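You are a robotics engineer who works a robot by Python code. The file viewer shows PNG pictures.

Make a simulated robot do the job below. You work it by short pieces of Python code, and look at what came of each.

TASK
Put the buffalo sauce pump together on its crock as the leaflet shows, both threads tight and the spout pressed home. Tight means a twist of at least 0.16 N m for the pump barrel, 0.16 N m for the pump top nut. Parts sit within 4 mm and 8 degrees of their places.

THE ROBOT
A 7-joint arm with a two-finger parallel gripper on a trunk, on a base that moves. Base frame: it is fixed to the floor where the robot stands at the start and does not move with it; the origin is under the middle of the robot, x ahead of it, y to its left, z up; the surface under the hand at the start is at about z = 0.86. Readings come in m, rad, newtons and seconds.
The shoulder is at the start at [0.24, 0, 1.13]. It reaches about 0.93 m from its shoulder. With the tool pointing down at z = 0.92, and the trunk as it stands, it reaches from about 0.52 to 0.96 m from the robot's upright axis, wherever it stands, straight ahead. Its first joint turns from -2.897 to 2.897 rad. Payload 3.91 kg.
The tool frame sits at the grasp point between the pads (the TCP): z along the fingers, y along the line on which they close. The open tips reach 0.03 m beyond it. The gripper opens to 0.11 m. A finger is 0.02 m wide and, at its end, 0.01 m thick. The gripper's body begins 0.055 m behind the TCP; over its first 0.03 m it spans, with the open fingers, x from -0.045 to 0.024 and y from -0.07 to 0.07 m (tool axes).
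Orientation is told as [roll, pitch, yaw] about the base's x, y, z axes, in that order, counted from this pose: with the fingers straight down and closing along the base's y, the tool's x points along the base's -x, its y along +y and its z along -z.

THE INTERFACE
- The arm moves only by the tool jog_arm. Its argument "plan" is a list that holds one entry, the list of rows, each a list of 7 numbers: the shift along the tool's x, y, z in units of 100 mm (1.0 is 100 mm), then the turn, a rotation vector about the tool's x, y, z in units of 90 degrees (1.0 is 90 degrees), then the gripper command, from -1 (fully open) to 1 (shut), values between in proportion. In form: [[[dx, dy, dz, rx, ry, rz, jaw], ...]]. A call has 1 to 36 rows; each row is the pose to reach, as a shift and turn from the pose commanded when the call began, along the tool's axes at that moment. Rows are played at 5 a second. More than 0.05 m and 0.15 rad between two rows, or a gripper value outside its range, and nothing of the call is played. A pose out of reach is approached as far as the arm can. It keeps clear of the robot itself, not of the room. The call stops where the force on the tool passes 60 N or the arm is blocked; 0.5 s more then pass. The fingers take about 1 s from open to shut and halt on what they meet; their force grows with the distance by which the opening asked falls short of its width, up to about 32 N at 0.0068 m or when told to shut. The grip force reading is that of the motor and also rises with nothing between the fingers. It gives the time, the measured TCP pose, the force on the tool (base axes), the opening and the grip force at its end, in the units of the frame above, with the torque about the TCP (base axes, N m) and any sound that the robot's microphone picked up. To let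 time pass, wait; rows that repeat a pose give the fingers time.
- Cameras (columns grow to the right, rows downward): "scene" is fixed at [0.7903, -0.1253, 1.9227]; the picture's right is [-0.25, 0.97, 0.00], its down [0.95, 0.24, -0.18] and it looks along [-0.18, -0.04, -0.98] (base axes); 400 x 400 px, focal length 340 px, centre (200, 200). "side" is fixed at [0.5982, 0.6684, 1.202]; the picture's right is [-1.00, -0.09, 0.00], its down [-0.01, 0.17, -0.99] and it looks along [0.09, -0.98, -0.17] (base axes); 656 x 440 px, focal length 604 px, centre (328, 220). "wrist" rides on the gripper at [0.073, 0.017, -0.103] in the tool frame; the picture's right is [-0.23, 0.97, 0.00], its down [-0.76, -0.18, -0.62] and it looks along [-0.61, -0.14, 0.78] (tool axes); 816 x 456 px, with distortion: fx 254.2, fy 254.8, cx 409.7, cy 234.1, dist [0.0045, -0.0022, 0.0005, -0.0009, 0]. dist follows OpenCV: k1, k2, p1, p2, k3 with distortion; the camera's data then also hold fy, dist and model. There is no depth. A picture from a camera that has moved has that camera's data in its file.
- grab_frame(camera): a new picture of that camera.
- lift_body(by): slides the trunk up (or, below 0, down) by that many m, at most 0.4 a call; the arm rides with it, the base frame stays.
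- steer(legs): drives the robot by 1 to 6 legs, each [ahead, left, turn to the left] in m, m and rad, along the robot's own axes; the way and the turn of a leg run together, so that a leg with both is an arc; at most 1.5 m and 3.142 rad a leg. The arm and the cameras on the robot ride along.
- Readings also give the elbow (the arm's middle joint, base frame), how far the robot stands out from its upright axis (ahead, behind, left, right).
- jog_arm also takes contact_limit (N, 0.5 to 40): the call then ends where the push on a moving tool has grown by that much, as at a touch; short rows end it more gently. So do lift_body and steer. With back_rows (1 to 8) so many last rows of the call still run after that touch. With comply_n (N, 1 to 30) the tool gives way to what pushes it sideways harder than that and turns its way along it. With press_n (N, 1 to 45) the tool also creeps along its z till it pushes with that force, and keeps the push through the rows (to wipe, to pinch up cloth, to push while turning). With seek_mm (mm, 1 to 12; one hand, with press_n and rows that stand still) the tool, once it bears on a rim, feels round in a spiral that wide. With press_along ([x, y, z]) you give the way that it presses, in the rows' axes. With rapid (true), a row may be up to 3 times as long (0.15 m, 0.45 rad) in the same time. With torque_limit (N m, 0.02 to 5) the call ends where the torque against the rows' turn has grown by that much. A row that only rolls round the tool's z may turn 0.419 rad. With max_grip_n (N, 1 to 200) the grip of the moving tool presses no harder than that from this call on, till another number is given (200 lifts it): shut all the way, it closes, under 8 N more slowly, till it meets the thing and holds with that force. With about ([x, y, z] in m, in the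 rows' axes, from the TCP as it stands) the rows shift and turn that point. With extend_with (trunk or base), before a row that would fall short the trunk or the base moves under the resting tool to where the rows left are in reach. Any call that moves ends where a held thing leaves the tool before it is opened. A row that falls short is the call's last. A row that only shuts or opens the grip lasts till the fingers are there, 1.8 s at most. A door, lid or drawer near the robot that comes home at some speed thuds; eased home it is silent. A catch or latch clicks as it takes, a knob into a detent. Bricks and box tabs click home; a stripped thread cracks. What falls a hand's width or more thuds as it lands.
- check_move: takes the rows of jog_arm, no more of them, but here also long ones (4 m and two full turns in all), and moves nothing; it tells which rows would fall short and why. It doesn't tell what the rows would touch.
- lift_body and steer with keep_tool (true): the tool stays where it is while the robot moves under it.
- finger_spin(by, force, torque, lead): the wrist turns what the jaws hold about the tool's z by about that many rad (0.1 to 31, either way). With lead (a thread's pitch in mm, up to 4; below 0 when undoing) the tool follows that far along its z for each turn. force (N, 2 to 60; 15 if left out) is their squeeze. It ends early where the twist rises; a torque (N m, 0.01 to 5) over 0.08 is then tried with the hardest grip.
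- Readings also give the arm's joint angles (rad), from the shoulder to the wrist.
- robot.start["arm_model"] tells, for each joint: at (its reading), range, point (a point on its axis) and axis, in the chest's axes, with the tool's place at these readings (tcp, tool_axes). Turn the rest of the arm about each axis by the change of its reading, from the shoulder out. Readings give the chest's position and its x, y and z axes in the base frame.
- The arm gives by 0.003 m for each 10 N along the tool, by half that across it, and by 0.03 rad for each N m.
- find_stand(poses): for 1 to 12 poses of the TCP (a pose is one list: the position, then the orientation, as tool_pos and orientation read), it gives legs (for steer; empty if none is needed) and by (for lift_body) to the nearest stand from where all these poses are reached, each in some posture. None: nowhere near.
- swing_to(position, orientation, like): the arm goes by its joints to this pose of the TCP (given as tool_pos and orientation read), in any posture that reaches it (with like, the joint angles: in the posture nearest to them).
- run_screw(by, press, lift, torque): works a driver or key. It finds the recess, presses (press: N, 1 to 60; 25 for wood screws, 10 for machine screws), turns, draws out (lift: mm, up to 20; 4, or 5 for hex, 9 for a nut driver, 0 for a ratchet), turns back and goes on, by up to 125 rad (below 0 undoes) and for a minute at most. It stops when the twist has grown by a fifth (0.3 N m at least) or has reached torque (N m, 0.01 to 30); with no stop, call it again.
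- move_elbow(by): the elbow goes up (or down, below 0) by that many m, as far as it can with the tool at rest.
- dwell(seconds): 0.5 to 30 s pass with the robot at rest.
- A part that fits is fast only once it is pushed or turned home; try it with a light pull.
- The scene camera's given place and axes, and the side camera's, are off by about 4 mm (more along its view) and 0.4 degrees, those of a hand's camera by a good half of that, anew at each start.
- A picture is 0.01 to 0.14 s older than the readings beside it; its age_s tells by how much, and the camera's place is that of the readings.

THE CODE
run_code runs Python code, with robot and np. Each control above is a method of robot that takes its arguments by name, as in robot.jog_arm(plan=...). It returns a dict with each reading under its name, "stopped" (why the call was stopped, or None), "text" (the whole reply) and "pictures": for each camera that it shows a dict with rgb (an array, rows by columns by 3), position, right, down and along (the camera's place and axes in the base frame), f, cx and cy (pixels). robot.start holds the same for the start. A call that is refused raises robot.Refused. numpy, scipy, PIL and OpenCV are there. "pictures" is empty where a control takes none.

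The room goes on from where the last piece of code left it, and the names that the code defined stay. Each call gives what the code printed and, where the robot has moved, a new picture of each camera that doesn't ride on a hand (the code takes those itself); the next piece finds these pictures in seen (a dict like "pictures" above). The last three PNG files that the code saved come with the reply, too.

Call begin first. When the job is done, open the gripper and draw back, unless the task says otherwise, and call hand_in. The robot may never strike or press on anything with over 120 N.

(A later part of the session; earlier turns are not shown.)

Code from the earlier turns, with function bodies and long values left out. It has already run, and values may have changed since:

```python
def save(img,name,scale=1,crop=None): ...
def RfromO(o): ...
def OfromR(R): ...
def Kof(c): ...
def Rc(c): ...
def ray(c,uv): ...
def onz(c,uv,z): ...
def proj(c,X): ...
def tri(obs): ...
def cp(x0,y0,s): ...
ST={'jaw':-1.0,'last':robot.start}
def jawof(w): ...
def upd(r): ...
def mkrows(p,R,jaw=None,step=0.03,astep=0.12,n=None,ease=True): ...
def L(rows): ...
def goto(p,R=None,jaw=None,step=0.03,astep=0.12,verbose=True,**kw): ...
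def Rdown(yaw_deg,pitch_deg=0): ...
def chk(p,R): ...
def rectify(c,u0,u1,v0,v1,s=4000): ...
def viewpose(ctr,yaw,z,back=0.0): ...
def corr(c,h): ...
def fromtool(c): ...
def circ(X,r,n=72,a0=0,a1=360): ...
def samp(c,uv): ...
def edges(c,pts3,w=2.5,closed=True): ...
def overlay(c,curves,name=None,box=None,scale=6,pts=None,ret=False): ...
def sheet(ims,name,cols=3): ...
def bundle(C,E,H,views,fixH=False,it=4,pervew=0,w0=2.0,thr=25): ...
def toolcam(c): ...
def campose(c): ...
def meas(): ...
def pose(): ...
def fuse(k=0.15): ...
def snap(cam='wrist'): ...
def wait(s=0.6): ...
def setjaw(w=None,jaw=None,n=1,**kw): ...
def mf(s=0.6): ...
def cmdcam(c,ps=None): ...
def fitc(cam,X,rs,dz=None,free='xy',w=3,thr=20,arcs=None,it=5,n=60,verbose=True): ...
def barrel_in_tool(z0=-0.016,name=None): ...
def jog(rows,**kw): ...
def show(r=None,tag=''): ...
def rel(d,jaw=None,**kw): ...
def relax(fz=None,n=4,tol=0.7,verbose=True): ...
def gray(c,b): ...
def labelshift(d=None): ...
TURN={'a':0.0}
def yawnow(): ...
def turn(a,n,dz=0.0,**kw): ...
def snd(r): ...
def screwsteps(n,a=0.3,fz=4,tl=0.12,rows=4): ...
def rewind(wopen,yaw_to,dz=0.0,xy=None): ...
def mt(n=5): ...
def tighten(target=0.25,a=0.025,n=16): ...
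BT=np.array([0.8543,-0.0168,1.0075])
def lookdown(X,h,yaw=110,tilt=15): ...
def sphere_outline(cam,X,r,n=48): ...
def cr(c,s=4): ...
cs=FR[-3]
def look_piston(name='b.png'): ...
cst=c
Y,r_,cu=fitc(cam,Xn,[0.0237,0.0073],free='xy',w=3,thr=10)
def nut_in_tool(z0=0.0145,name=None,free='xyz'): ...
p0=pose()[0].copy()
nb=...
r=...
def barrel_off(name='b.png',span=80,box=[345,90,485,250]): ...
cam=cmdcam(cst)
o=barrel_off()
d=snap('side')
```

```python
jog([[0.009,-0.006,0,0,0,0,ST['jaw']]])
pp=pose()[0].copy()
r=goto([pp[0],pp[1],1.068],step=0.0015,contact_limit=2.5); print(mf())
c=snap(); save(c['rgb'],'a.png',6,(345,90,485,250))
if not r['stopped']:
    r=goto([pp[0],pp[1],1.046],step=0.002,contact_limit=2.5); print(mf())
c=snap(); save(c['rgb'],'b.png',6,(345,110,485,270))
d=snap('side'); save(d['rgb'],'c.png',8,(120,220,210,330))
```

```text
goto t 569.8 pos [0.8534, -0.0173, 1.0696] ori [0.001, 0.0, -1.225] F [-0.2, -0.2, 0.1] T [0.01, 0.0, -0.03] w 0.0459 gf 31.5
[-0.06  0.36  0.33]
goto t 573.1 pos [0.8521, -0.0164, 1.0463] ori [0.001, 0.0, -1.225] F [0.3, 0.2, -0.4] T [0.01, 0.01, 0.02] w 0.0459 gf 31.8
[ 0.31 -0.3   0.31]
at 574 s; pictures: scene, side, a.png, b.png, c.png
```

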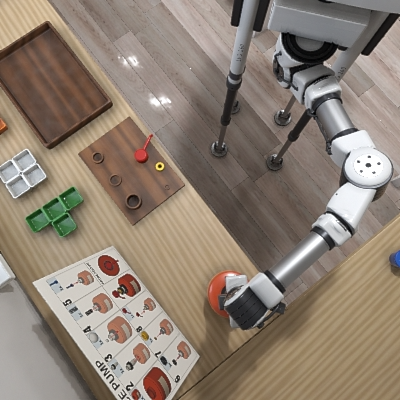

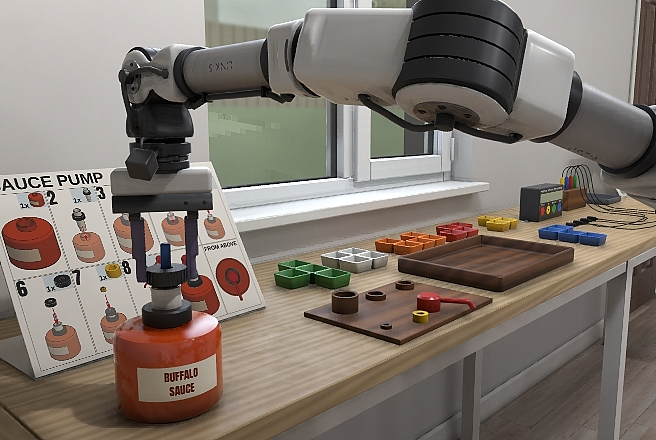

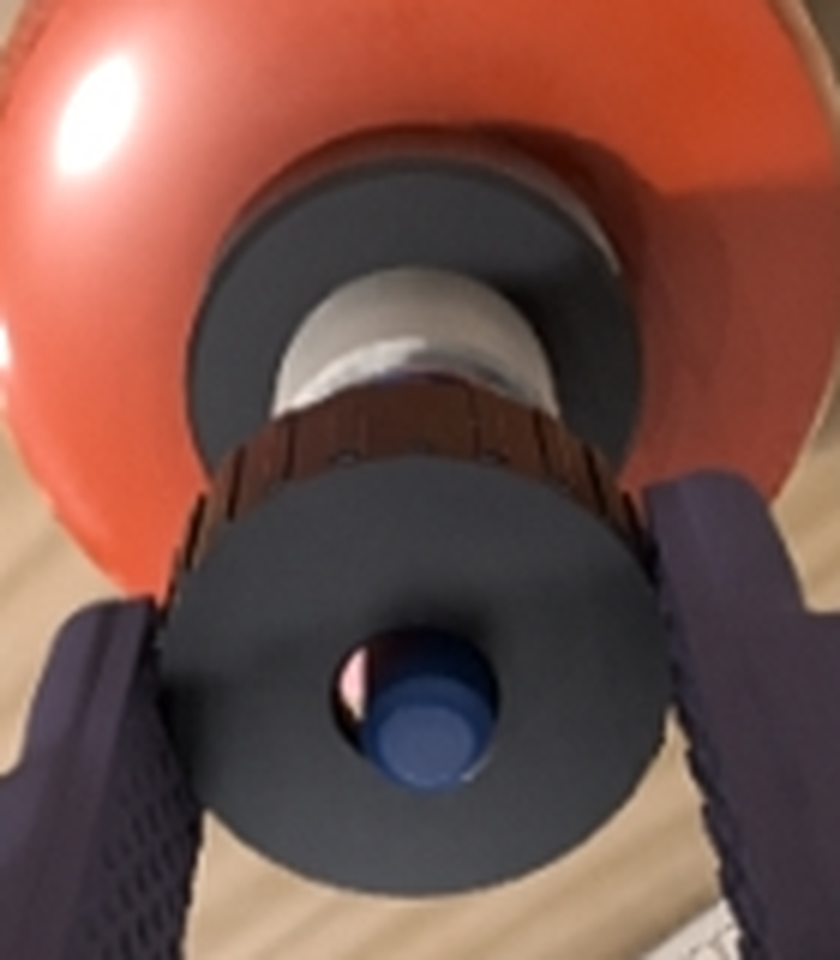

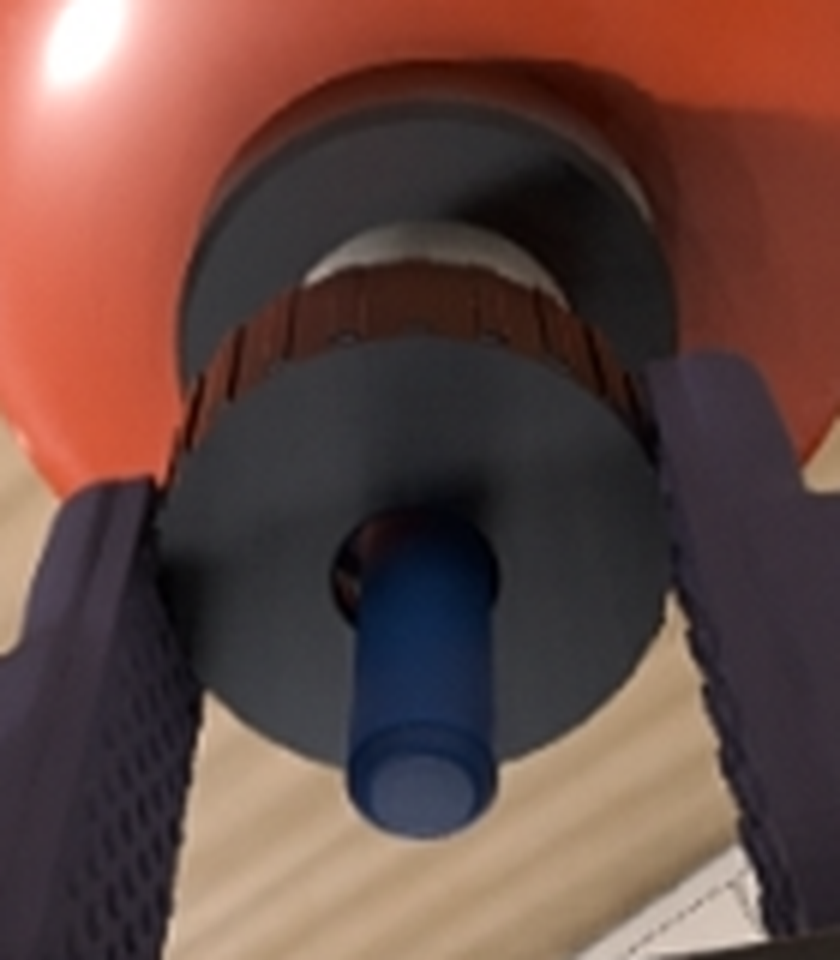

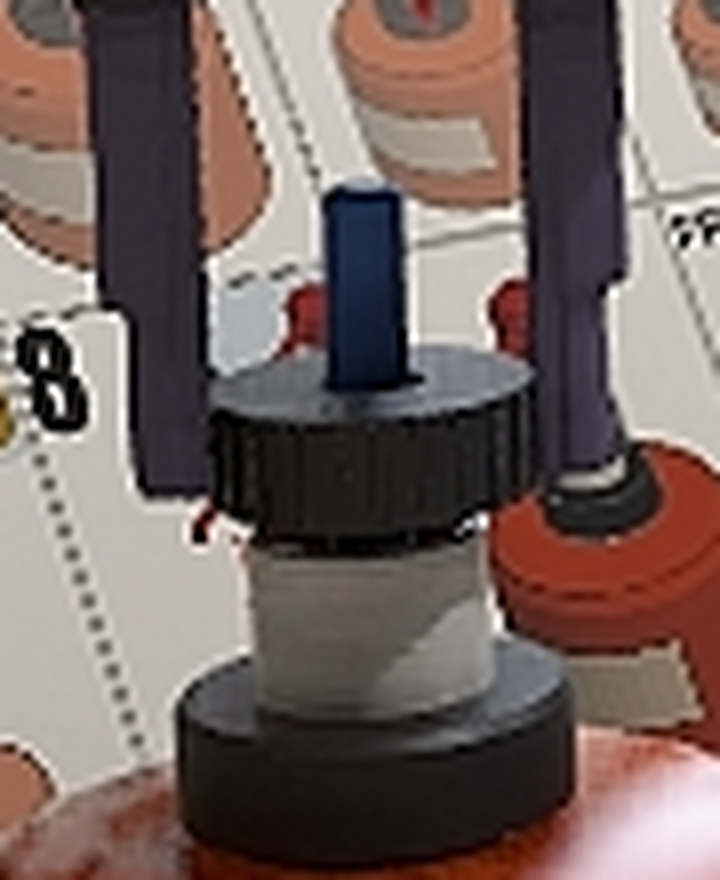

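```python
# calibrate the junction height on earlier pictures where the whole rim is visible
for cc_ in (cst,cs):
    cam=cmdcam(cc_); Yr,_,_=fitc(cam,BT,[0.0175,0.0135],dz=[0,-0.001],free='xy',w=2.5,arcs=[(290-140,290+140)]*2,verbose=False)
    for dz in(-0.0285,-0.026):
        Yj,_,_=fitc(cam,Yr+[0,0,dz],[0.0175],free='xy',arcs=[(290-50,290+50)],verbose=False); print(dz,Rdown(110).T@(Yj-Yr))
    Yj,_,_=fitc(cam,Yr+[0,0,-0.029],[0.029,0.029],free='xyr',arcs=[(290-110,290-60),(290+60,290+110)],verbose=False); print('collar',Rdown(110).T@(Yj-Yr),_[0].shape)
def barrel_off(name='b.png',box=[335,100,495,270],dzj=-0.027):
    c=snap(); cam=cmdcam(c); pp,RR=pose(); yw=np.degrees(OfromR(RR)[2])+180
    Y,r_,cu=fitc(cam,BT,[0.0175,0.029,0.029],dz=[dzj,-0.030,-0.030],free='xy',w=3,arcs=[(yw-40,yw+40),(yw-80,yw-45),(yw+50,yw+80)],verbose=False,thr=12)
    overlay(cam,cu,name,box=box,scale=6); return RR.T@(Y-pp)
print(barrel_off())
```

```text
-0.0285 [-0.0014 -0.0006  0.0285]
-0.026 [-0.0008 -0.0004  0.026 ]
collar [-0.0008  0.0032  0.029 ] (60, 3)
-0.0285 [-0.0016 -0.0003  0.0285]
-0.026 [-0.0007 -0.0001  0.026 ]
collar [-0.0022 -0.0021  0.029 ] (60, 3)
[-0.003   0.0004  0.0385]
at 574 s; pictures: b.png
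```

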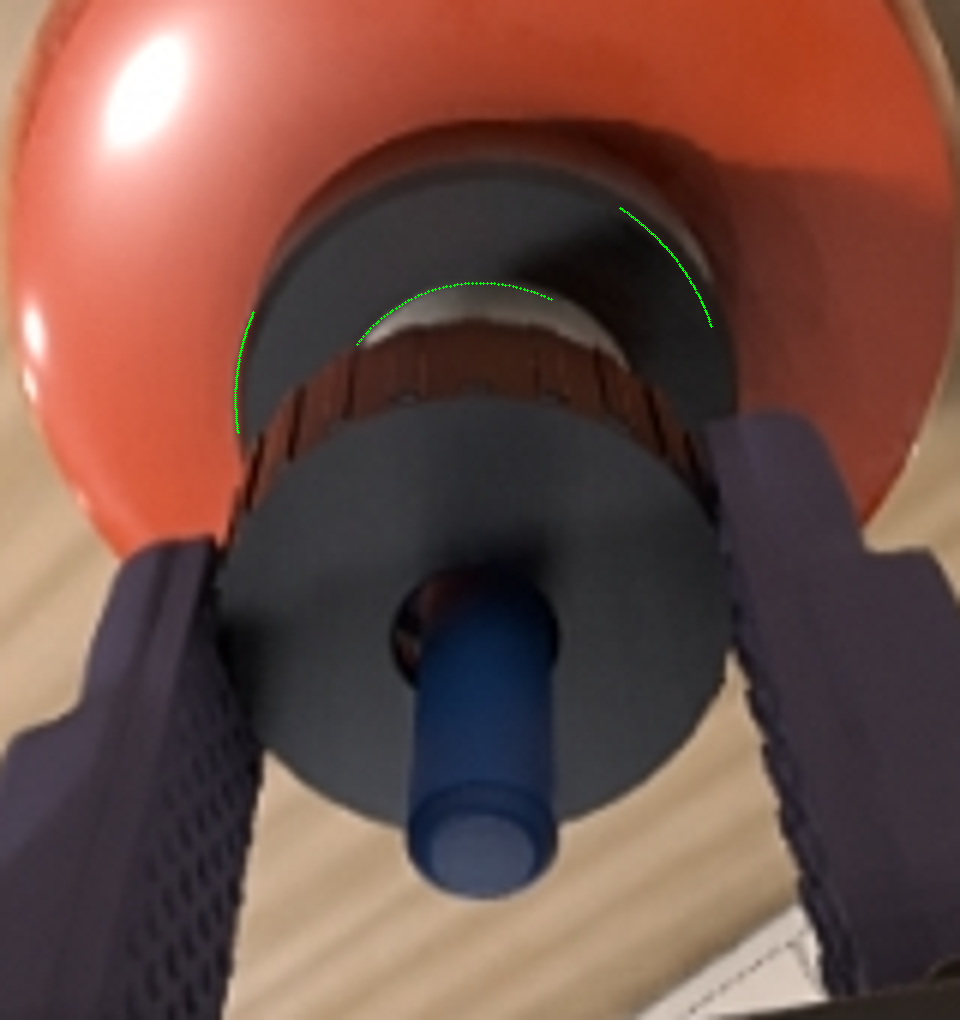

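```python
def barrel_off(name='b.png',box=[335,100,495,270],g=(0,0)):
    c=snap(); cam=cmdcam(c); pp,RR=pose(); yw=np.degrees(OfromR(RR)[2])+180
    X0=pp+RR@[g[0],g[1],0]; X0[2]=BT[2]
    Y,r_,cu=fitc(cam,X0,[0.0175],dz=[-0.024],free='xy',w=3,arcs=[(yw-45,yw+55)],verbose=False,thr=12)
    overlay(cam,cu+[circ(Y-[0,0,0.027],0.029,40)],name,box=box,scale=6); return RR.T@(Y-pp)
o=barrel_off('a.png',g=(-0.001,0.002)); print(o)
jog([[o[0]*10*0.7,o[1]*10*0.85,0,0,0,0,1]]); wait()
o=barrel_off('b.png'); print(o,ST['last']['tool_pos'],ST['last']['orientation'])
d=snap('side'); save(d['rgb'],'c.png',8,(120,220,210,330))
```

```text
[-0.0019  0.0015  0.0385]
[ 0.0003 -0.0003  0.0385] [0.8543, -0.0173, 1.0457] [0.001, 0.0, -1.225]
at 575 s; pictures: scene, side, a.png, b.png, c.png
```

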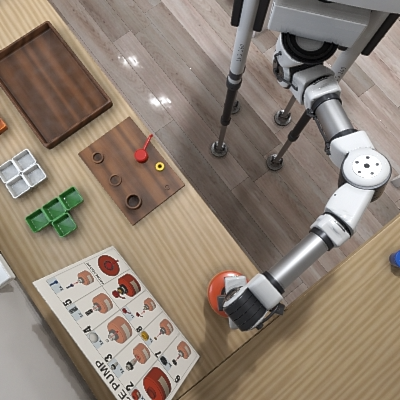

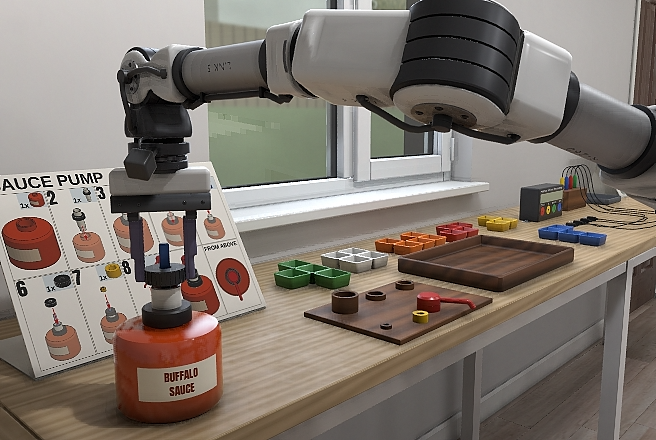

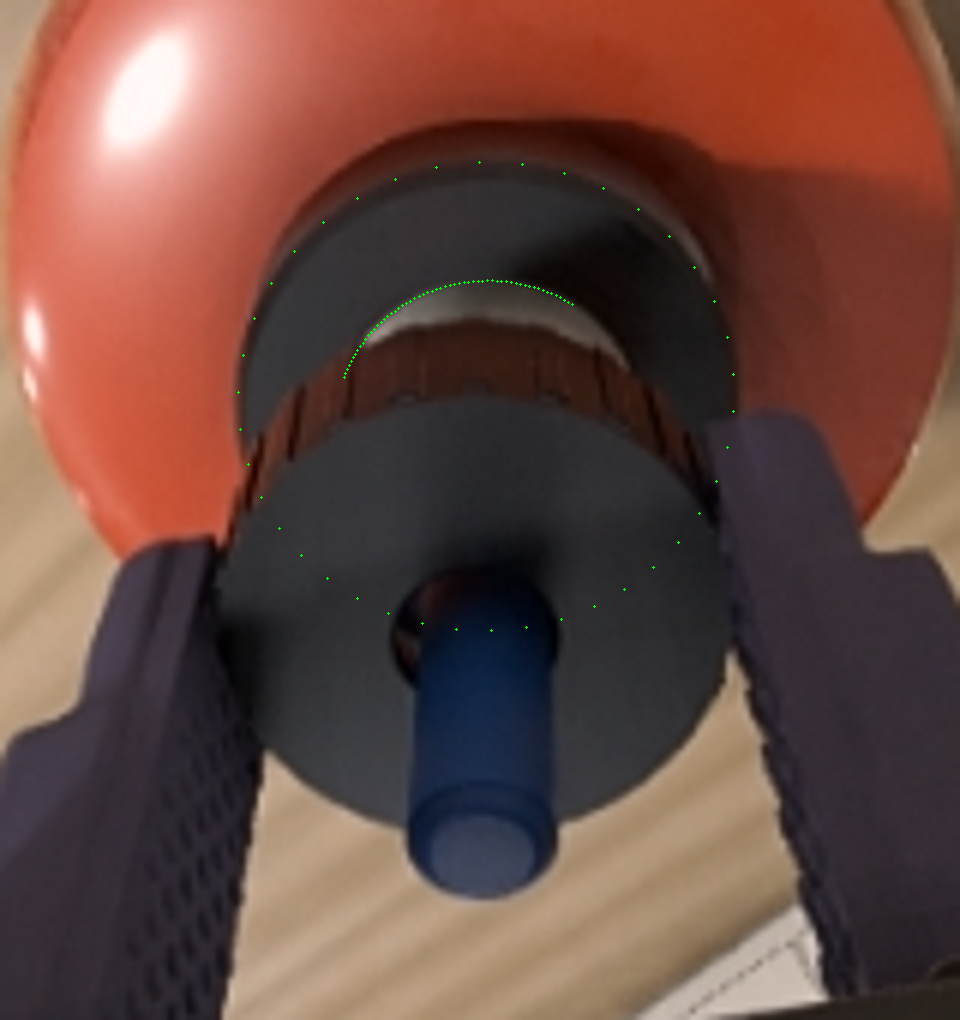

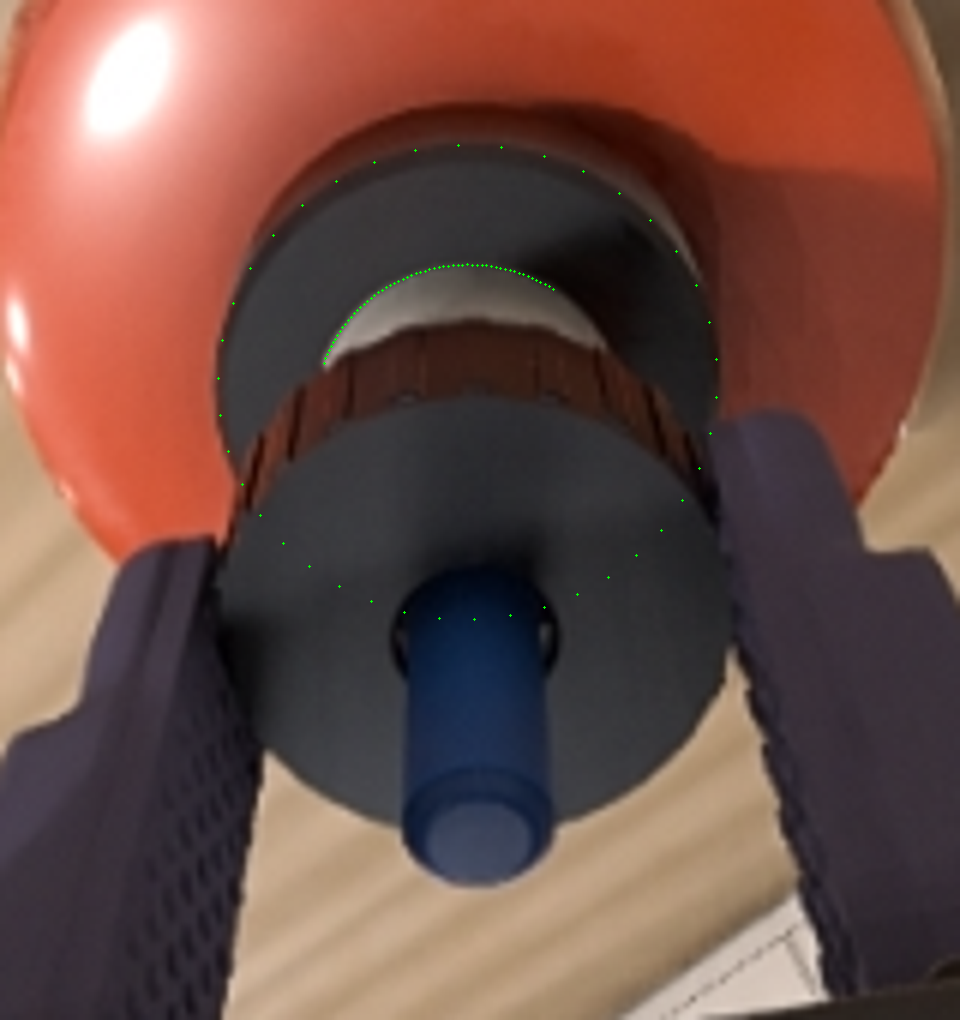

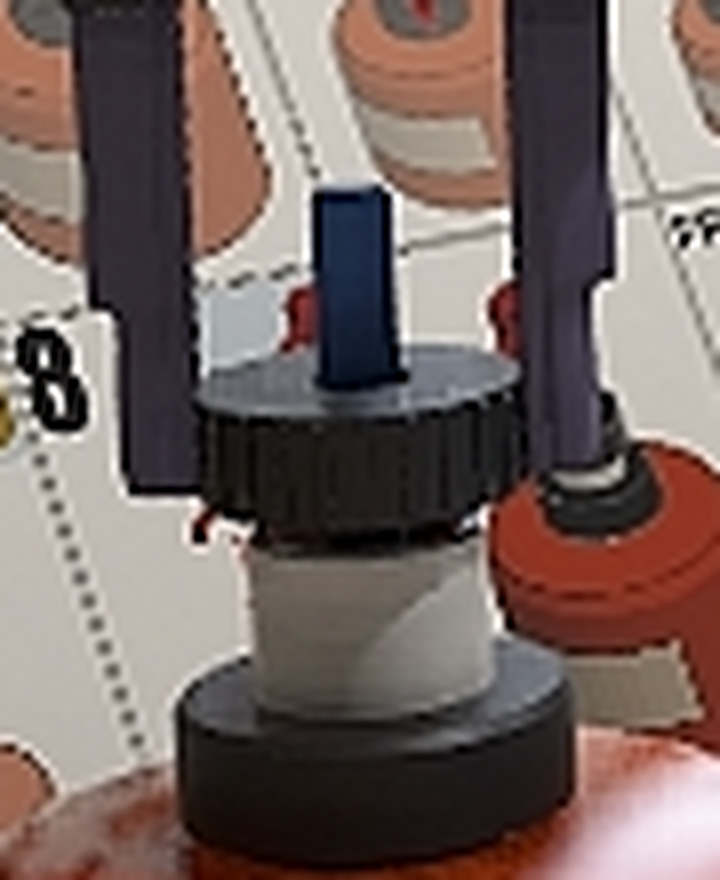

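```python
pp=pose()[0].copy()
r=goto([pp[0],pp[1],1.026],step=0.0008,contact_limit=3); print(mf())
relax(fz=4,n=8); show()
print(barrel_off('b.png'),nut_in_tool(0.0155,free='xy'))
d=snap('side'); save(d['rgb'],'c.png',8,(120,230,210,340))
```

```text
goto t 577.7 pos [0.8544, -0.0176, 1.0381] ori [0.001, 0.001, -1.225] F [-0.2, 1.1, -0.3] T [0.05, 0.02, -0.02] w 0.0459 gf 31.9
     stopped in row 12: the force on the tool changed by as much as was asked; the commanded pose now lies on the row's line, as far along as the tool got
[-0.89  2.26  0.09]
   relax [ 0.855  -0.017   1.0381] [-1.49  2.75  0.05] [0.05, 0.04, -0.01]
   relax [ 0.8549 -0.0166  1.037 ] [0.08 0.66 2.15] [0.04, 0.0, 0.03]
   relax [ 0.8549 -0.0165  1.0365] [0.62 0.27 2.61] [0.04, -0.01, 0.0]
   relax [ 0.8549 -0.0165  1.0361] [-2.06  0.41  4.51] [0.03, -0.01, -0.01]
   relax [ 0.8547 -0.0164  1.0362] [-1.96  0.11  4.22] [0.03, -0.01, 0.0]
   relax [ 0.8544 -0.0164  1.0363] [-1.74  0.37  4.21] [0.08, 0.03, -0.02]
   relax [ 0.8542 -0.0164  1.0363] [ 0.1  -0.17  2.55] [0.04, -0.04, -0.02]
   relax [ 0.8542 -0.0164  1.0359] [0.28 0.35 2.58] [0.0, -0.02, 0.0]
 t 587.2 pos [0.8543, -0.0176, 1.0381] ori [0.003, 0.0, -1.225] F [0.9, -0.5, 4.8] T [0.04, 0.01, 0.0] w 0.0459 gf 31.6
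[-0.0001  0.0015  0.028 ] [ 0.0001 -0.0005  0.0155]
at 587 s; pictures: scene, side, b.png, c.png
```

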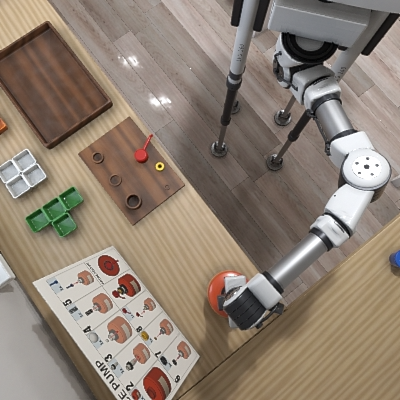

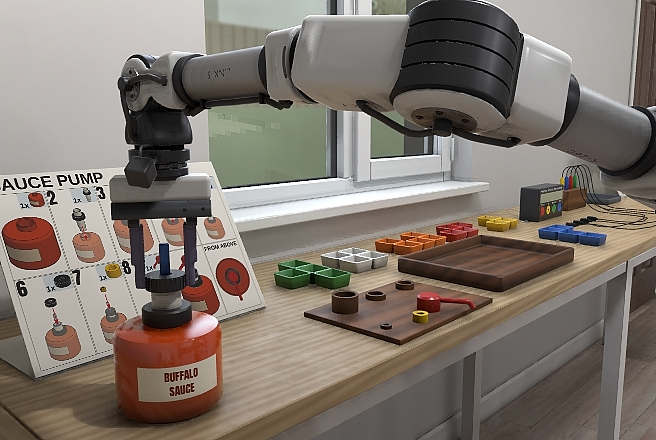

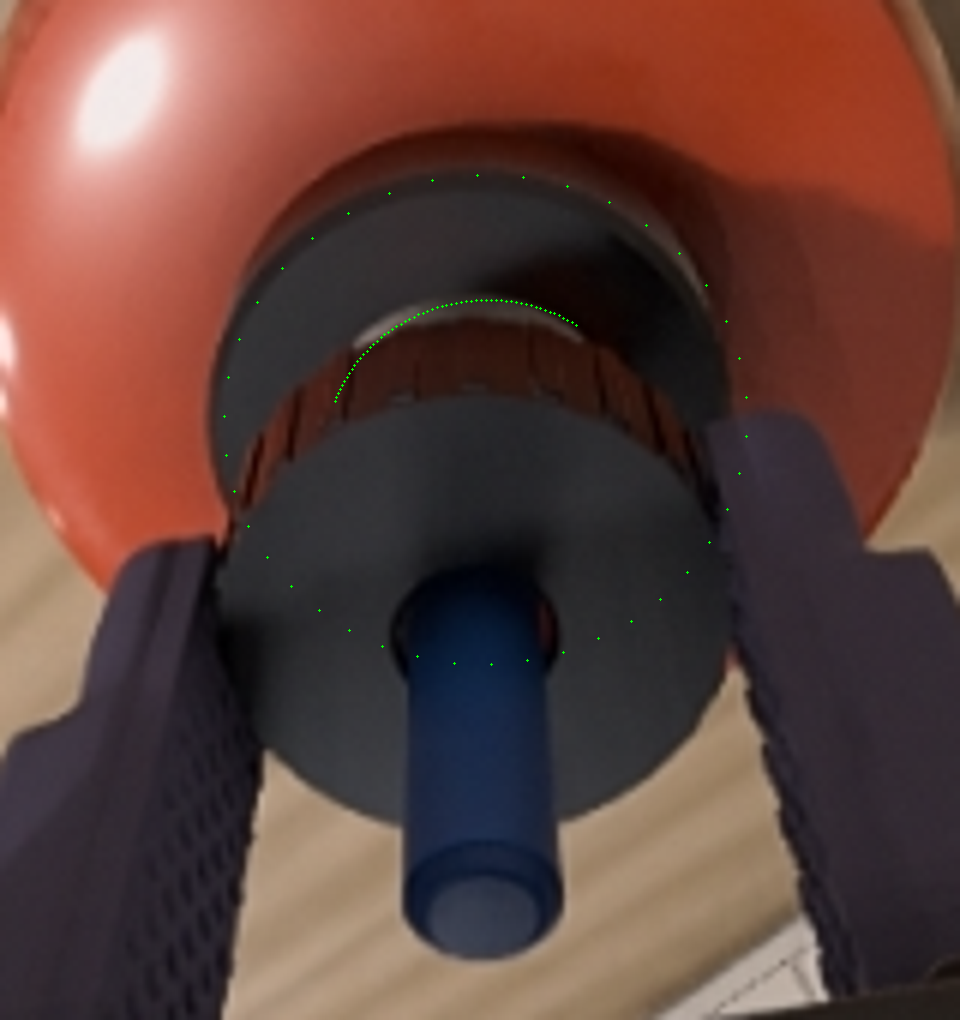

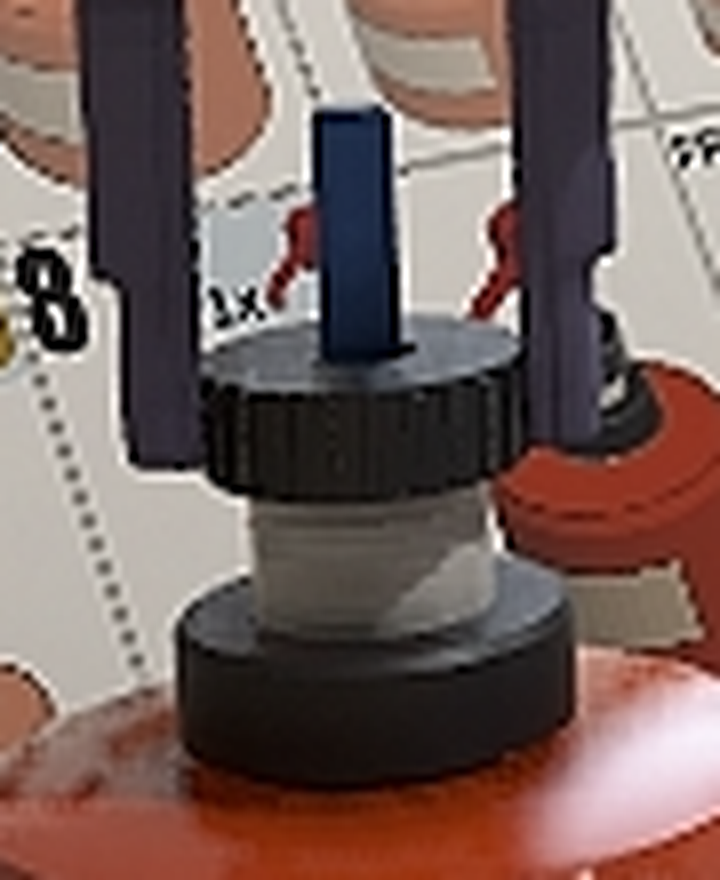

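```python
TURN['a']=0.0; LS0=labelshift(); print(LS0)
print(screwsteps(18,a=0.3,tl=0.10))
d=snap('side'); save(d['rgb'],'c.png',8,(120,230,210,340))
```

```text
[-0.03  0.07  0.96]
0.294 1.0355 [0.8542, -0.0176, 1.0379] [0.76 0.23 4.51] 0.06 [0.0, 0.01, 0.03] [-0.03  0.07  0.96] None []
0.596 1.0355 [0.854, -0.0176, 1.0378] [ 0.54 -0.65  2.94] 0.07 [-0.01, -0.01, 0.04] [-0.03  0.07  0.96] None []
0.896 1.0352 [0.8539, -0.0175, 1.0377] [0.91 0.23 4.81] 0.06 [-0.01, 0.04, 0.03] [-0.03  0.07  0.96] None []
1.196 1.0355 [0.8531, -0.0175, 1.0372] [ 0.71 -0.08  2.64] 0.02 [0.0, -0.01, 0.03] [-0.03  0.07  0.96] None []
1.497 1.0351 [0.8531, -0.0174, 1.0371] [-2.33 -0.49  4.97] 0.05 [-0.06, 0.0, 0.03] [-0.04  0.07  0.96] None []
1.794 1.0354 [0.8531, -0.0173, 1.037] [-0.24  3.14  2.49] 0.05 [0.0, -0.02, 0.02] [-0.04  0.07  0.96] None []
2.087 1.0349 [0.853, -0.0171, 1.0368] [0.72 1.07 4.88] 0.02 [-0.02, 0.04, 0.07] [-0.04  0.07  0.96] None []
2.389 1.0352 [0.8531, -0.017, 1.0367] [0.06 2.99 4.79] 0.05 [0.03, 0.0, 0.03] [-0.04  0.07  0.96] None []
2.689 1.0354 [0.8549, -0.0169, 1.0376] [0.92 0.42 2.73] 0.05 [-0.05, 0.02, 0.02] [-0.04  0.07  0.96] None []
2.987 1.0351 [0.855, -0.0168, 1.0375] [0.38 1.12 2.58] 0.06 [0.04, -0.02, 0.01] [-0.03  0.07  0.96] None []
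3.283 1.0347 [0.8551, -0.0168, 1.0374] [0.53 0.71 2.86] 0.01 [0.02, 0.0, -0.01] [-0.03  0.07  0.97] None []
3.578 1.0343 [0.8553, -0.0168, 1.0372] [1.14 0.05 2.44] 0.04 [0.0, 0.07, 0.01] [-0.03  0.07  0.97] None []
3.877 1.0339 [0.8554, -0.0168, 1.0371] [1.   0.96 4.73] 0.02 [0.0, 0.02, 0.04] [-0.03  0.07  0.97] None []
4.179 1.0341 [0.8555, -0.0159, 1.0366] [-1.25 -1.46  3.11] 0.02 [0.06, 0.03, 0.03] [-0.03  0.07  0.96] None []
4.479 1.0339 [0.8555, -0.0161, 1.0365] [0.89 0.17 5.14] 0.03 [0.04, 0.05, 0.04] [-0.03  0.07  0.97] None []
4.774 1.0342 [0.8556, -0.0162, 1.0364] [1.36 0.58 2.96] 0.02 [0.08, 0.01, 0.02] [-0.03  0.07  0.97] None []
5.07 1.0339 [0.8556, -0.0164, 1.0362] [1.69 0.44 4.62] 0.03 [0.05, 0.06, 0.04] [-0.03  0.07  0.97] None []
5.366 1.0341 [0.8553, -0.0169, 1.0356] [-2.63 -1.48  2.72] 0.01 [0.29, 0.01, 0.03] [-0.04  0.07  0.96] None []
None
at 624 s; pictures: scene, side, c.png
```

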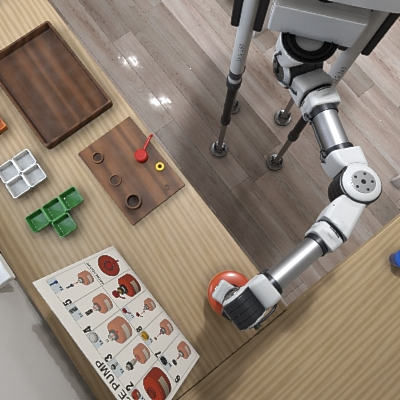

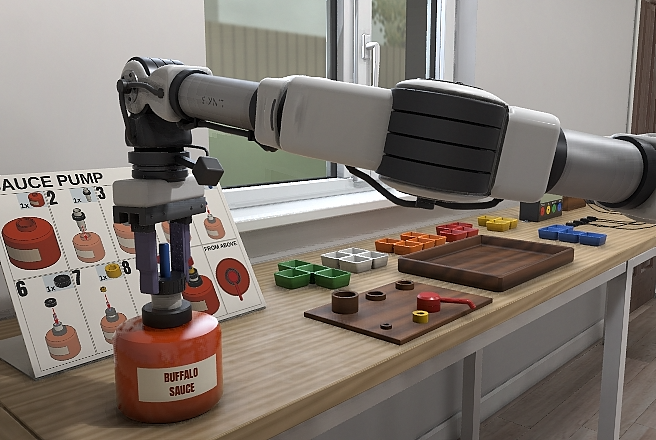

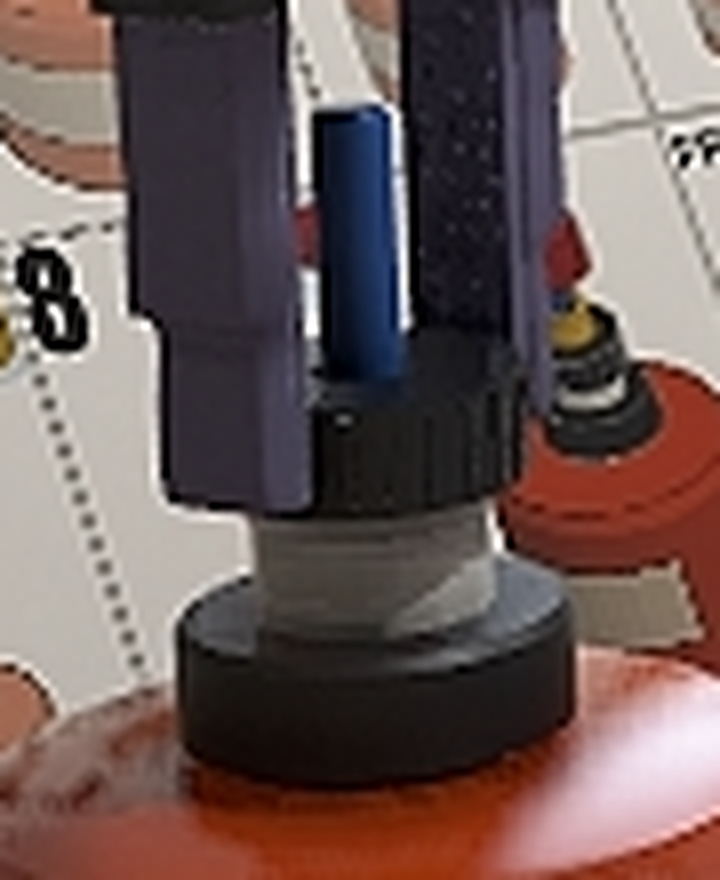

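```python
def regrip_nut(dz=0.0):
    rewind(0.062,290,dz=dz); wait()
    nb=nut_in_tool(0.0155,'a.png'); print(nb)
    jog([[0,(nb[1]+0.0003)*10*0.8,0,0,0,0,ST['jaw']]])
    setjaw(0.051); setjaw(jaw=1,n=3)
    relax(fz=4,verbose=False)
regrip_nut(-0.001)
res=screwsteps(19,a=0.28,tl=0.10); print(res)
if res!='stop':
    regrip_nut(-0.001)
    res=screwsteps(24,a=0.22,tl=0.10); print(res)
d=snap('side'); save(d['rgb'],'c.png',8,(120,230,210,340))
```

```text
jaw t 628.3 pos [0.8554, -0.0167, 1.0356] ori [0.01, 0.002, -0.336] F [0.1, -0.7, 0.8] T [0.03, -0.02, 0.0] w 0.0619 gf 0.1
     mean force: [-0.42, -0.38, -0.05]
rewound t 633.3 pos [0.8556, -0.0165, 1.0342] ori [-0.001, 0.0, -1.22] F [-1.1, -0.3, -0.7] T [0.0, 0.02, 0.01] w 0.0619 gf 0.0
[-0.001  -0.0015  0.0148]
jaw t 635.1 pos [0.8543, -0.0165, 1.0348] ori [-0.002, 0.001, -1.222] F [0.4, -0.2, -0.8] T [0.01, -0.04, 0.01] w 0.0507 gf 0.0
     mean force: [0.18, 0.16, -0.29]
jaw t 636.3 pos [0.8543, -0.0165, 1.0348] ori [-0.002, 0.001, -1.222] F [-0.9, 0.3, 0.5] T [-0.01, -0.02, 0.03] w 0.0459 gf 31.4
     mean force: [0.34, 0.0, 0.15]
5.644 1.0321 [0.8545, -0.0166, 1.0346] [0.4  2.31 4.2 ] 0.06 [0.0, 0.01, 0.04] [-0.04  0.07  0.97] None []
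5.925 1.0321 [0.8546, -0.0166, 1.0345] [1.36 0.02 3.14] 0.04 [0.05, 0.04, 0.06] [-0.03  0.07  0.97] None []
6.198 1.0319 [0.8548, -0.0166, 1.0344] [ 1.51 -1.02  2.69] 0.02 [0.03, 0.02, 0.03] [-0.03  0.07  0.97] None []
6.485 1.0315 [0.8551, -0.0158, 1.0344] [4.17 0.42 4.86] 0.04 [0.05, 0.09, 0.08] [-0.02  0.07  0.97] None []
6.764 1.0318 [0.8552, -0.016, 1.0343] [ 1.15 -0.69  4.61] 0.0 [0.01, 0.01, 0.06] [-0.02  0.07  0.97] None []
7.045 1.0319 [0.8552, -0.0162, 1.0342] [4.04 0.21 3.17] 0.06 [0.11, 0.03, 0.03] [-0.02  0.07  0.97] None []
7.32 1.0317 [0.8553, -0.0163, 1.034] [ 1.29 -0.85  2.59] 0.07 [0.25, 0.01, 0.01] [-0.02  0.07  0.97] None []
7.6 1.0313 [0.8541, -0.0178, 1.0332] [-1.53 -1.16  4.4 ] 0.0 [0.23, -0.04, 0.04] [-0.03  0.07  0.97] None []
7.875 1.0314 [0.854, -0.018, 1.0331] [-2.1  -0.47  2.91] 0.05 [0.01, -0.03, 0.01] [-0.03  0.07  0.96] None []
8.156 1.0311 [0.8539, -0.0181, 1.033] [-0.05 -0.51  2.33] 0.02 [0.09, -0.23, 0.02] [-0.03  0.07  0.96] None []
8.431 1.0307 [0.8537, -0.0181, 1.0328] [ 1.48 -2.84  4.38] 0.01 [0.05, -0.26, 0.07] [-0.04  0.08  0.96] None []
8.708 1.0308 [0.8537, -0.0161, 1.0322] [-2.3  -0.41  4.24] 0.03 [0.02, -0.09, 0.04] [-0.05  0.08  0.96] None []
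8.995 1.0308 [0.8535, -0.016, 1.0321] [-0.47 -0.29  2.46] 0.0 [-0.04, -0.07, 0.07] [-0.05  0.08  0.95] None []
9.266 1.0304 [0.8534, -0.016, 1.032] [-2.37 -0.46  3.91] 0.04 [0.04, -0.01, 0.03] [-0.06  0.08  0.95] None []
9.547 1.0304 [0.8533, -0.0159, 1.0318] [-2.34 -0.27  2.44] 0.06 [0.01, -0.02, 0.0] [-0.07  0.08  0.95] None []
9.828 1.0299 [0.8532, -0.0157, 1.0317] [-2.66 -0.55  2.44] 0.05 [-0.02, -0.01, 0.05] [-0.07  0.08  0.94] None []
10.106 1.0295 [0.8533, -0.0177, 1.0314] [-2.54 -0.5   4.24] 0.04 [-0.04, 0.01, 0.03] [-0.08  0.08  0.94] None []
10.387 1.0296 [0.8532, -0.0176, 1.0313] [-0.89  2.33  2.73] 0.06 [0.03, 0.0, 0.02] [-0.08  0.07  0.94] None []
10.668 1.0292 [0.8533, -0.0174, 1.0312] [0.85 1.12 4.34] 0.0 [-0.17, 0.0, 0.03] [-0.08  0.07  0.94] None []
None
jaw t 685.4 pos [0.8531, -0.0176, 1.0312] ori [-0.002, -0.003, -0.254] F [-0.1, 0.6, -0.5] T [-0.03, -0.01, 0.04] w 0.0619 gf 0.0
     mean force: [0.51, 0.5, 0.01]
rewound t 690.4 pos [0.8538, -0.0169, 1.0317] ori [-0.007, -0.001, -1.219] F [0.4, 0.3, -0.4] T [0.0, -0.01, 0.01] w 0.0619 gf 0.1
[-0.0016 -0.0003  0.0141]
jaw t 692.0 pos [0.8537, -0.0166, 1.0317] ori [-0.009, -0.001, -1.22] F [-0.6, 0.4, 0.6] T [0.05, 0.01, -0.01] w 0.0509 gf 0.1
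     mean force: [-0.04, -0.2, 0.1]
jaw t 693.2 pos [0.8541, -0.0164, 1.0317] ori [-0.005, -0.002, -1.222] F [0.6, -0.9, 0.4] T [-0.02, -0.01, 0.0] w 0.0455 gf 31.4
     mean force: [0.49, 0.24, -0.04]
10.884 1.0283 [0.8542, -0.0164, 1.0315] [1.51 0.01 4.52] 0.05 [0.01, 0.03, 0.03] [-0.07  0.08  0.94] None []
11.104 1.0284 [0.854, -0.0169, 1.0316] [ 0.74 -0.56  4.66] 0.04 [0.01, -0.03, 0.03] [-0.07  0.08  0.95] None []
11.322 1.0286 [0.8541, -0.0169, 1.0315] [ 0.53 -0.03  2.38] 0.05 [0.02, -0.01, 0.04] [-0.07  0.08  0.95] None []
11.541 1.0282 [0.8543, -0.017, 1.0314] [1.34 0.32 3.43] 0.03 [-0.06, 0.0, 0.04] [-0.07  0.08  0.95] None []
11.756 1.028 [0.8544, -0.0171, 1.0313] [4.52 0.39 5.09] 0.05 [0.07, 0.06, 0.04] [-0.06  0.08  0.95] None []
11.979 1.0283 [0.8545, -0.0173, 1.0312] [ 1.37 -0.48  5.02] 0.04 [0.0, 0.03, 0.0] [-0.06  0.08  0.95] None []
12.195 1.0286 [0.8541, -0.0166, 1.0308] [ 2.01 -1.27  3.25] 0.03 [0.23, 0.07, 0.03] [-0.06  0.08  0.95] None []
12.417 1.0284 [0.8541, -0.0169, 1.0307] [ 0.94 -0.7   2.72] 0.05 [0.07, -0.02, 0.0] [-0.06  0.08  0.95] None []
12.637 1.028 [0.8541, -0.017, 1.0305] [ 1.01 -0.76  2.45] 0.03 [0.08, 0.01, 0.05] [-0.06  0.08  0.95] None []
12.857 1.0276 [0.856, -0.0176, 1.0303] [-1.81 -1.33  4.55] 0.03 [0.22, 0.03, 0.01] [-0.06  0.08  0.94] None []
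13.074 1.0277 [0.856, -0.0177, 1.0302] [-2.13 -1.65  3.06] 0.07 [0.27, 0.01, 0.01] [-0.07  0.08  0.94] None []
13.292 1.0275 [0.8558, -0.0179, 1.0301] [ 0.64 -0.72  4.34] -0.01 [0.06, 0.01, 0.0] [-0.07  0.08  0.94] None []
13.515 1.0275 [0.8558, -0.018, 1.03] [-3.7  -0.55  3.58] 0.02 [0.09, -0.18, 0.02] [-0.08  0.08  0.93] None []
13.731 1.0274 [0.8556, -0.018, 1.0298] [-0.42 -0.71  4.87] 0.0 [0.11, -0.19, 0.04] [-0.09  0.08  0.93] None []
13.95 1.0276 [0.8551, -0.0182, 1.0298] [-0.73 -0.56  2.48] 0.08 [0.03, -0.2, 0.02] [-0.09  0.08  0.93] None []
14.172 1.0272 [0.8549, -0.0181, 1.0297] [-1.11 -0.41  3.66] 0.04 [0.02, -0.18, 0.06] [-0.09  0.08  0.93] None []
14.391 1.0272 [0.8547, -0.0181, 1.0296] [-1.11 -0.2   1.89] 0.07 [-0.01, -0.23, -0.03] [-0.1   0.08  0.92] None []
14.608 1.0266 [0.8546, -0.018, 1.0295] [-3.38  0.    2.66] 0.04 [-0.16, -0.17, 0.07] [-0.11  0.08  0.92] None []
14.831 1.0262 [0.8537, -0.0182, 1.0292] [-0.04  0.62  4.48] 0.04 [-0.01, -0.2, 0.06] [-0.11  0.08  0.92] None []
15.046 1.0262 [0.8535, -0.0182, 1.0291] [0.32 0.18 4.21] 0.02 [-0.05, 0.02, 0.01] [-0.11  0.09  0.92] None []
15.269 1.0262 [0.8535, -0.018, 1.029] [-2.89 -0.62  4.31] 0.03 [-0.07, 0.02, 0.04] [-0.11  0.08  0.91] None []
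15.484 1.0263 [0.8534, -0.0179, 1.0289] [0.89 0.36 4.48] 0.06 [-0.22, -0.03, 0.06] [-0.11  0.08  0.92] None []
15.705 1.0263 [0.8544, -0.0168, 1.0277] [-0.38  2.3   4.11] 0.0 [-0.25, -0.04, 0.0] [-0.11  0.08  0.92] None []
15.923 1.0263 [0.8545, -0.0166, 1.0276] [0.25 1.25 2.34] 0.0 [-0.23, 0.01, 0.0] [-0.11  0.08  0.92] None []
None
at 746 s; pictures: scene, side, a.png, c.png
```

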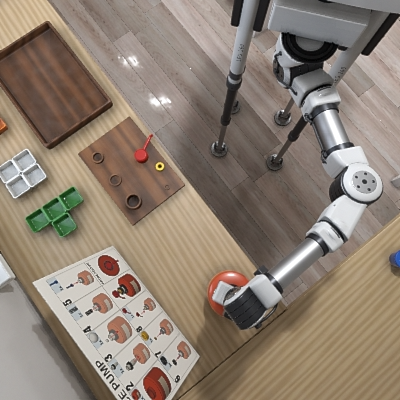

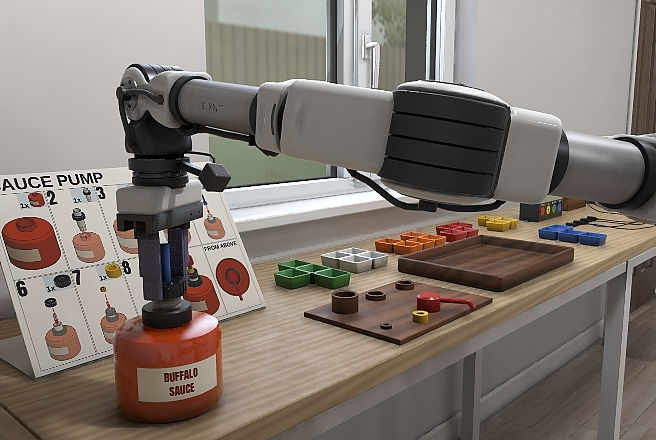

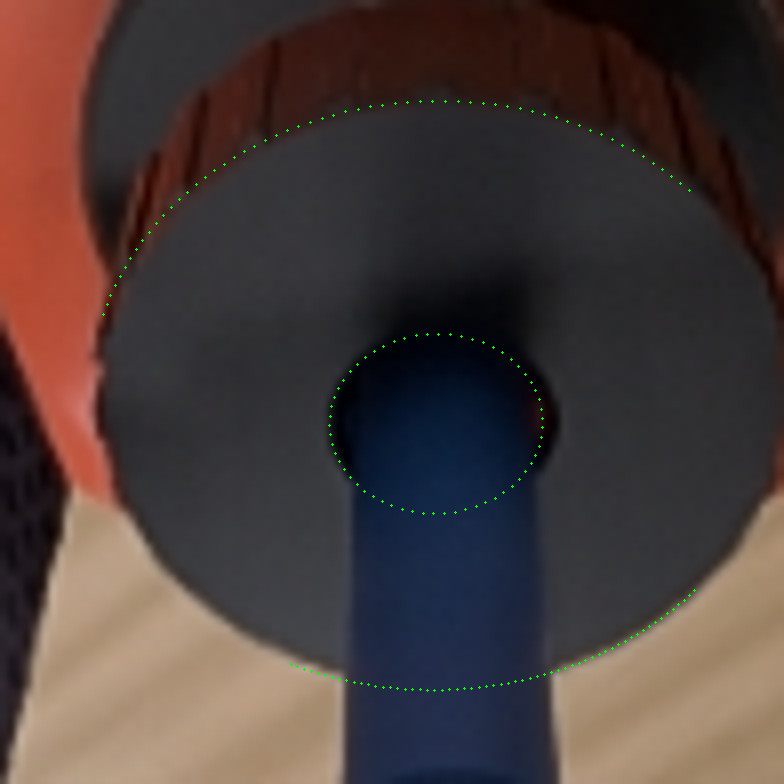

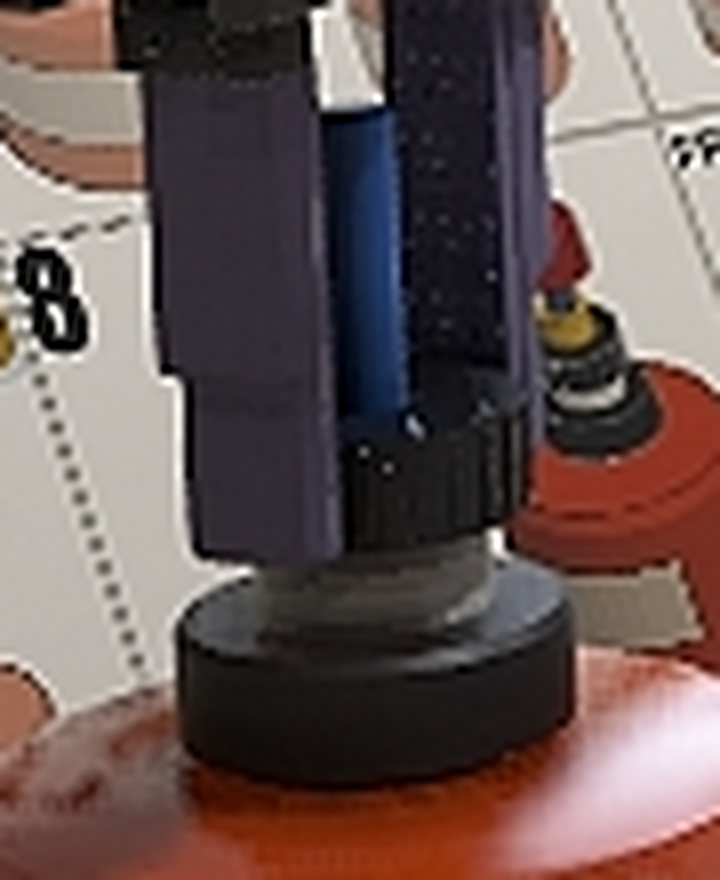

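```python
rewind(0.062,290,dz=0.0); wait(); fuse(0.8)
goto(pose()[0],Rdown(290)); wait()
nb=nut_in_tool(0.015,'a.png'); print(nb)
jog([[nb[0]*10*0.5,(nb[1]+0.0003)*10*0.8,0,0,0,0,ST['jaw']]])
setjaw(0.051); setjaw(jaw=1,n=3)
relax(fz=4,verbose=False)
res=screwsteps(28,a=0.19,tl=0.10); print(res)
d=snap('side'); save(d['rgb'],'c.png',8,(120,230,210,340))
```

```text
jaw t 750.4 pos [0.8536, -0.0164, 1.0273] ori [-0.003, 0.002, -0.22] F [-0.8, 0.3, 0.1] T [0.03, 0.0, 0.0] w 0.0618 gf 0.2
     mean force: [-0.35, 0.38, -0.09]
rewound t 755.4 pos [0.8542, -0.0174, 1.0276] ori [-0.002, -0.005, -1.224] F [-0.3, 0.7, 0.6] T [0.03, -0.03, 0.01] w 0.0618 gf 0.1
goto t 756.5 pos [0.8542, -0.0177, 1.0274] ori [-0.002, 0.006, -1.218] F [0.1, 0.0, 1.1] T [-0.01, -0.02, 0.0] w 0.0618 gf 0.2
[-0.001   0.      0.0132]
jaw t 758.1 pos [0.8542, -0.0172, 1.0275] ori [0.0, 0.006, -1.216] F [-0.1, -0.7, 0.2] T [-0.01, 0.0, -0.01] w 0.0507 gf 0.1
     mean force: [-0.2, 0.08, 0.16]
jaw t 759.3 pos [0.8547, -0.0171, 1.0275] ori [0.0, 0.006, -1.216] F [0.3, 0.0, 0.8] T [-0.02, -0.01, -0.02] w 0.0454 gf 31.7
     mean force: [0.36, 0.02, 0.05]
16.113 1.0261 [0.8547, -0.017, 1.0274] [ 1.14 -0.38  2.59] 0.07 [0.0, -0.03, 0.05] [-0.12  0.08  0.91] None []
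16.306 1.0257 [0.8545, -0.0165, 1.0273] [-0.41  0.18  4.11] -0.01 [0.0, -0.19, 0.03] [-0.12  0.08  0.91] None []
16.496 1.0257 [0.8546, -0.0165, 1.0272] [-0.4   2.04  2.63] 0.04 [0.01, 0.0, 0.06] [-0.12  0.08  0.91] None []
16.685 1.0253 [0.8547, -0.0166, 1.0271] [0.9  0.05 4.21] 0.01 [0.05, 0.03, 0.01] [-0.12  0.08  0.91] None []
16.874 1.0253 [0.8547, -0.0166, 1.027] [1.85 0.45 4.85] 0.02 [0.23, 0.13, 0.06] [-0.12  0.08  0.91] None []
17.061 1.0255 [0.8548, -0.0167, 1.027] [0.7  0.35 4.58] 0.0 [0.03, 0.08, 0.05] [-0.12  0.08  0.91] None []
17.252 1.0255 [0.8548, -0.0168, 1.0269] [ 4.14 -0.06  2.44] 0.04 [0.1, 0.02, 0.04] [-0.11  0.08  0.92] None []
17.442 1.0251 [0.854, -0.0165, 1.0268] [1.83 0.09 3.25] 0.01 [0.09, -0.01, 0.05] [-0.11  0.08  0.92] None []
17.629 1.0249 [0.854, -0.0165, 1.0267] [ 1.62 -0.76  4.48] 0.01 [0.24, 0.12, 0.05] [-0.11  0.08  0.92] None []
17.823 1.025 [0.854, -0.0167, 1.0266] [-2.04 -0.56  3.97] 0.04 [0.03, 0.04, 0.06] [-0.12  0.08  0.92] None []
18.007 1.025 [0.854, -0.0167, 1.0265] [-1.67  0.03  4.42] 0.06 [-0.03, 0.0, 0.04] [-0.12  0.08  0.91] None []
18.197 1.0251 [0.8539, -0.0168, 1.0264] [ 1.07 -0.15  2.59] 0.04 [-0.05, 0.01, 0.05] [-0.12  0.08  0.91] None []
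18.383 1.0248 [0.854, -0.0168, 1.0263] [-2.55 -0.94  2.74] 0.11 [0.0, 0.0, 0.08] [-0.13  0.08  0.91] None []
18.525 1.0266 [0.8541, -0.0175, 1.0266] [0.49 0.14 0.16] -0.18 [0.02, 0.0, -0.19] [-0.13  0.08  0.91] stopped in row 4: the torque grew by the amount asked; the commanded pose is now the measured one []
stop
at 791 s; pictures: scene, side, a.png, c.png
```

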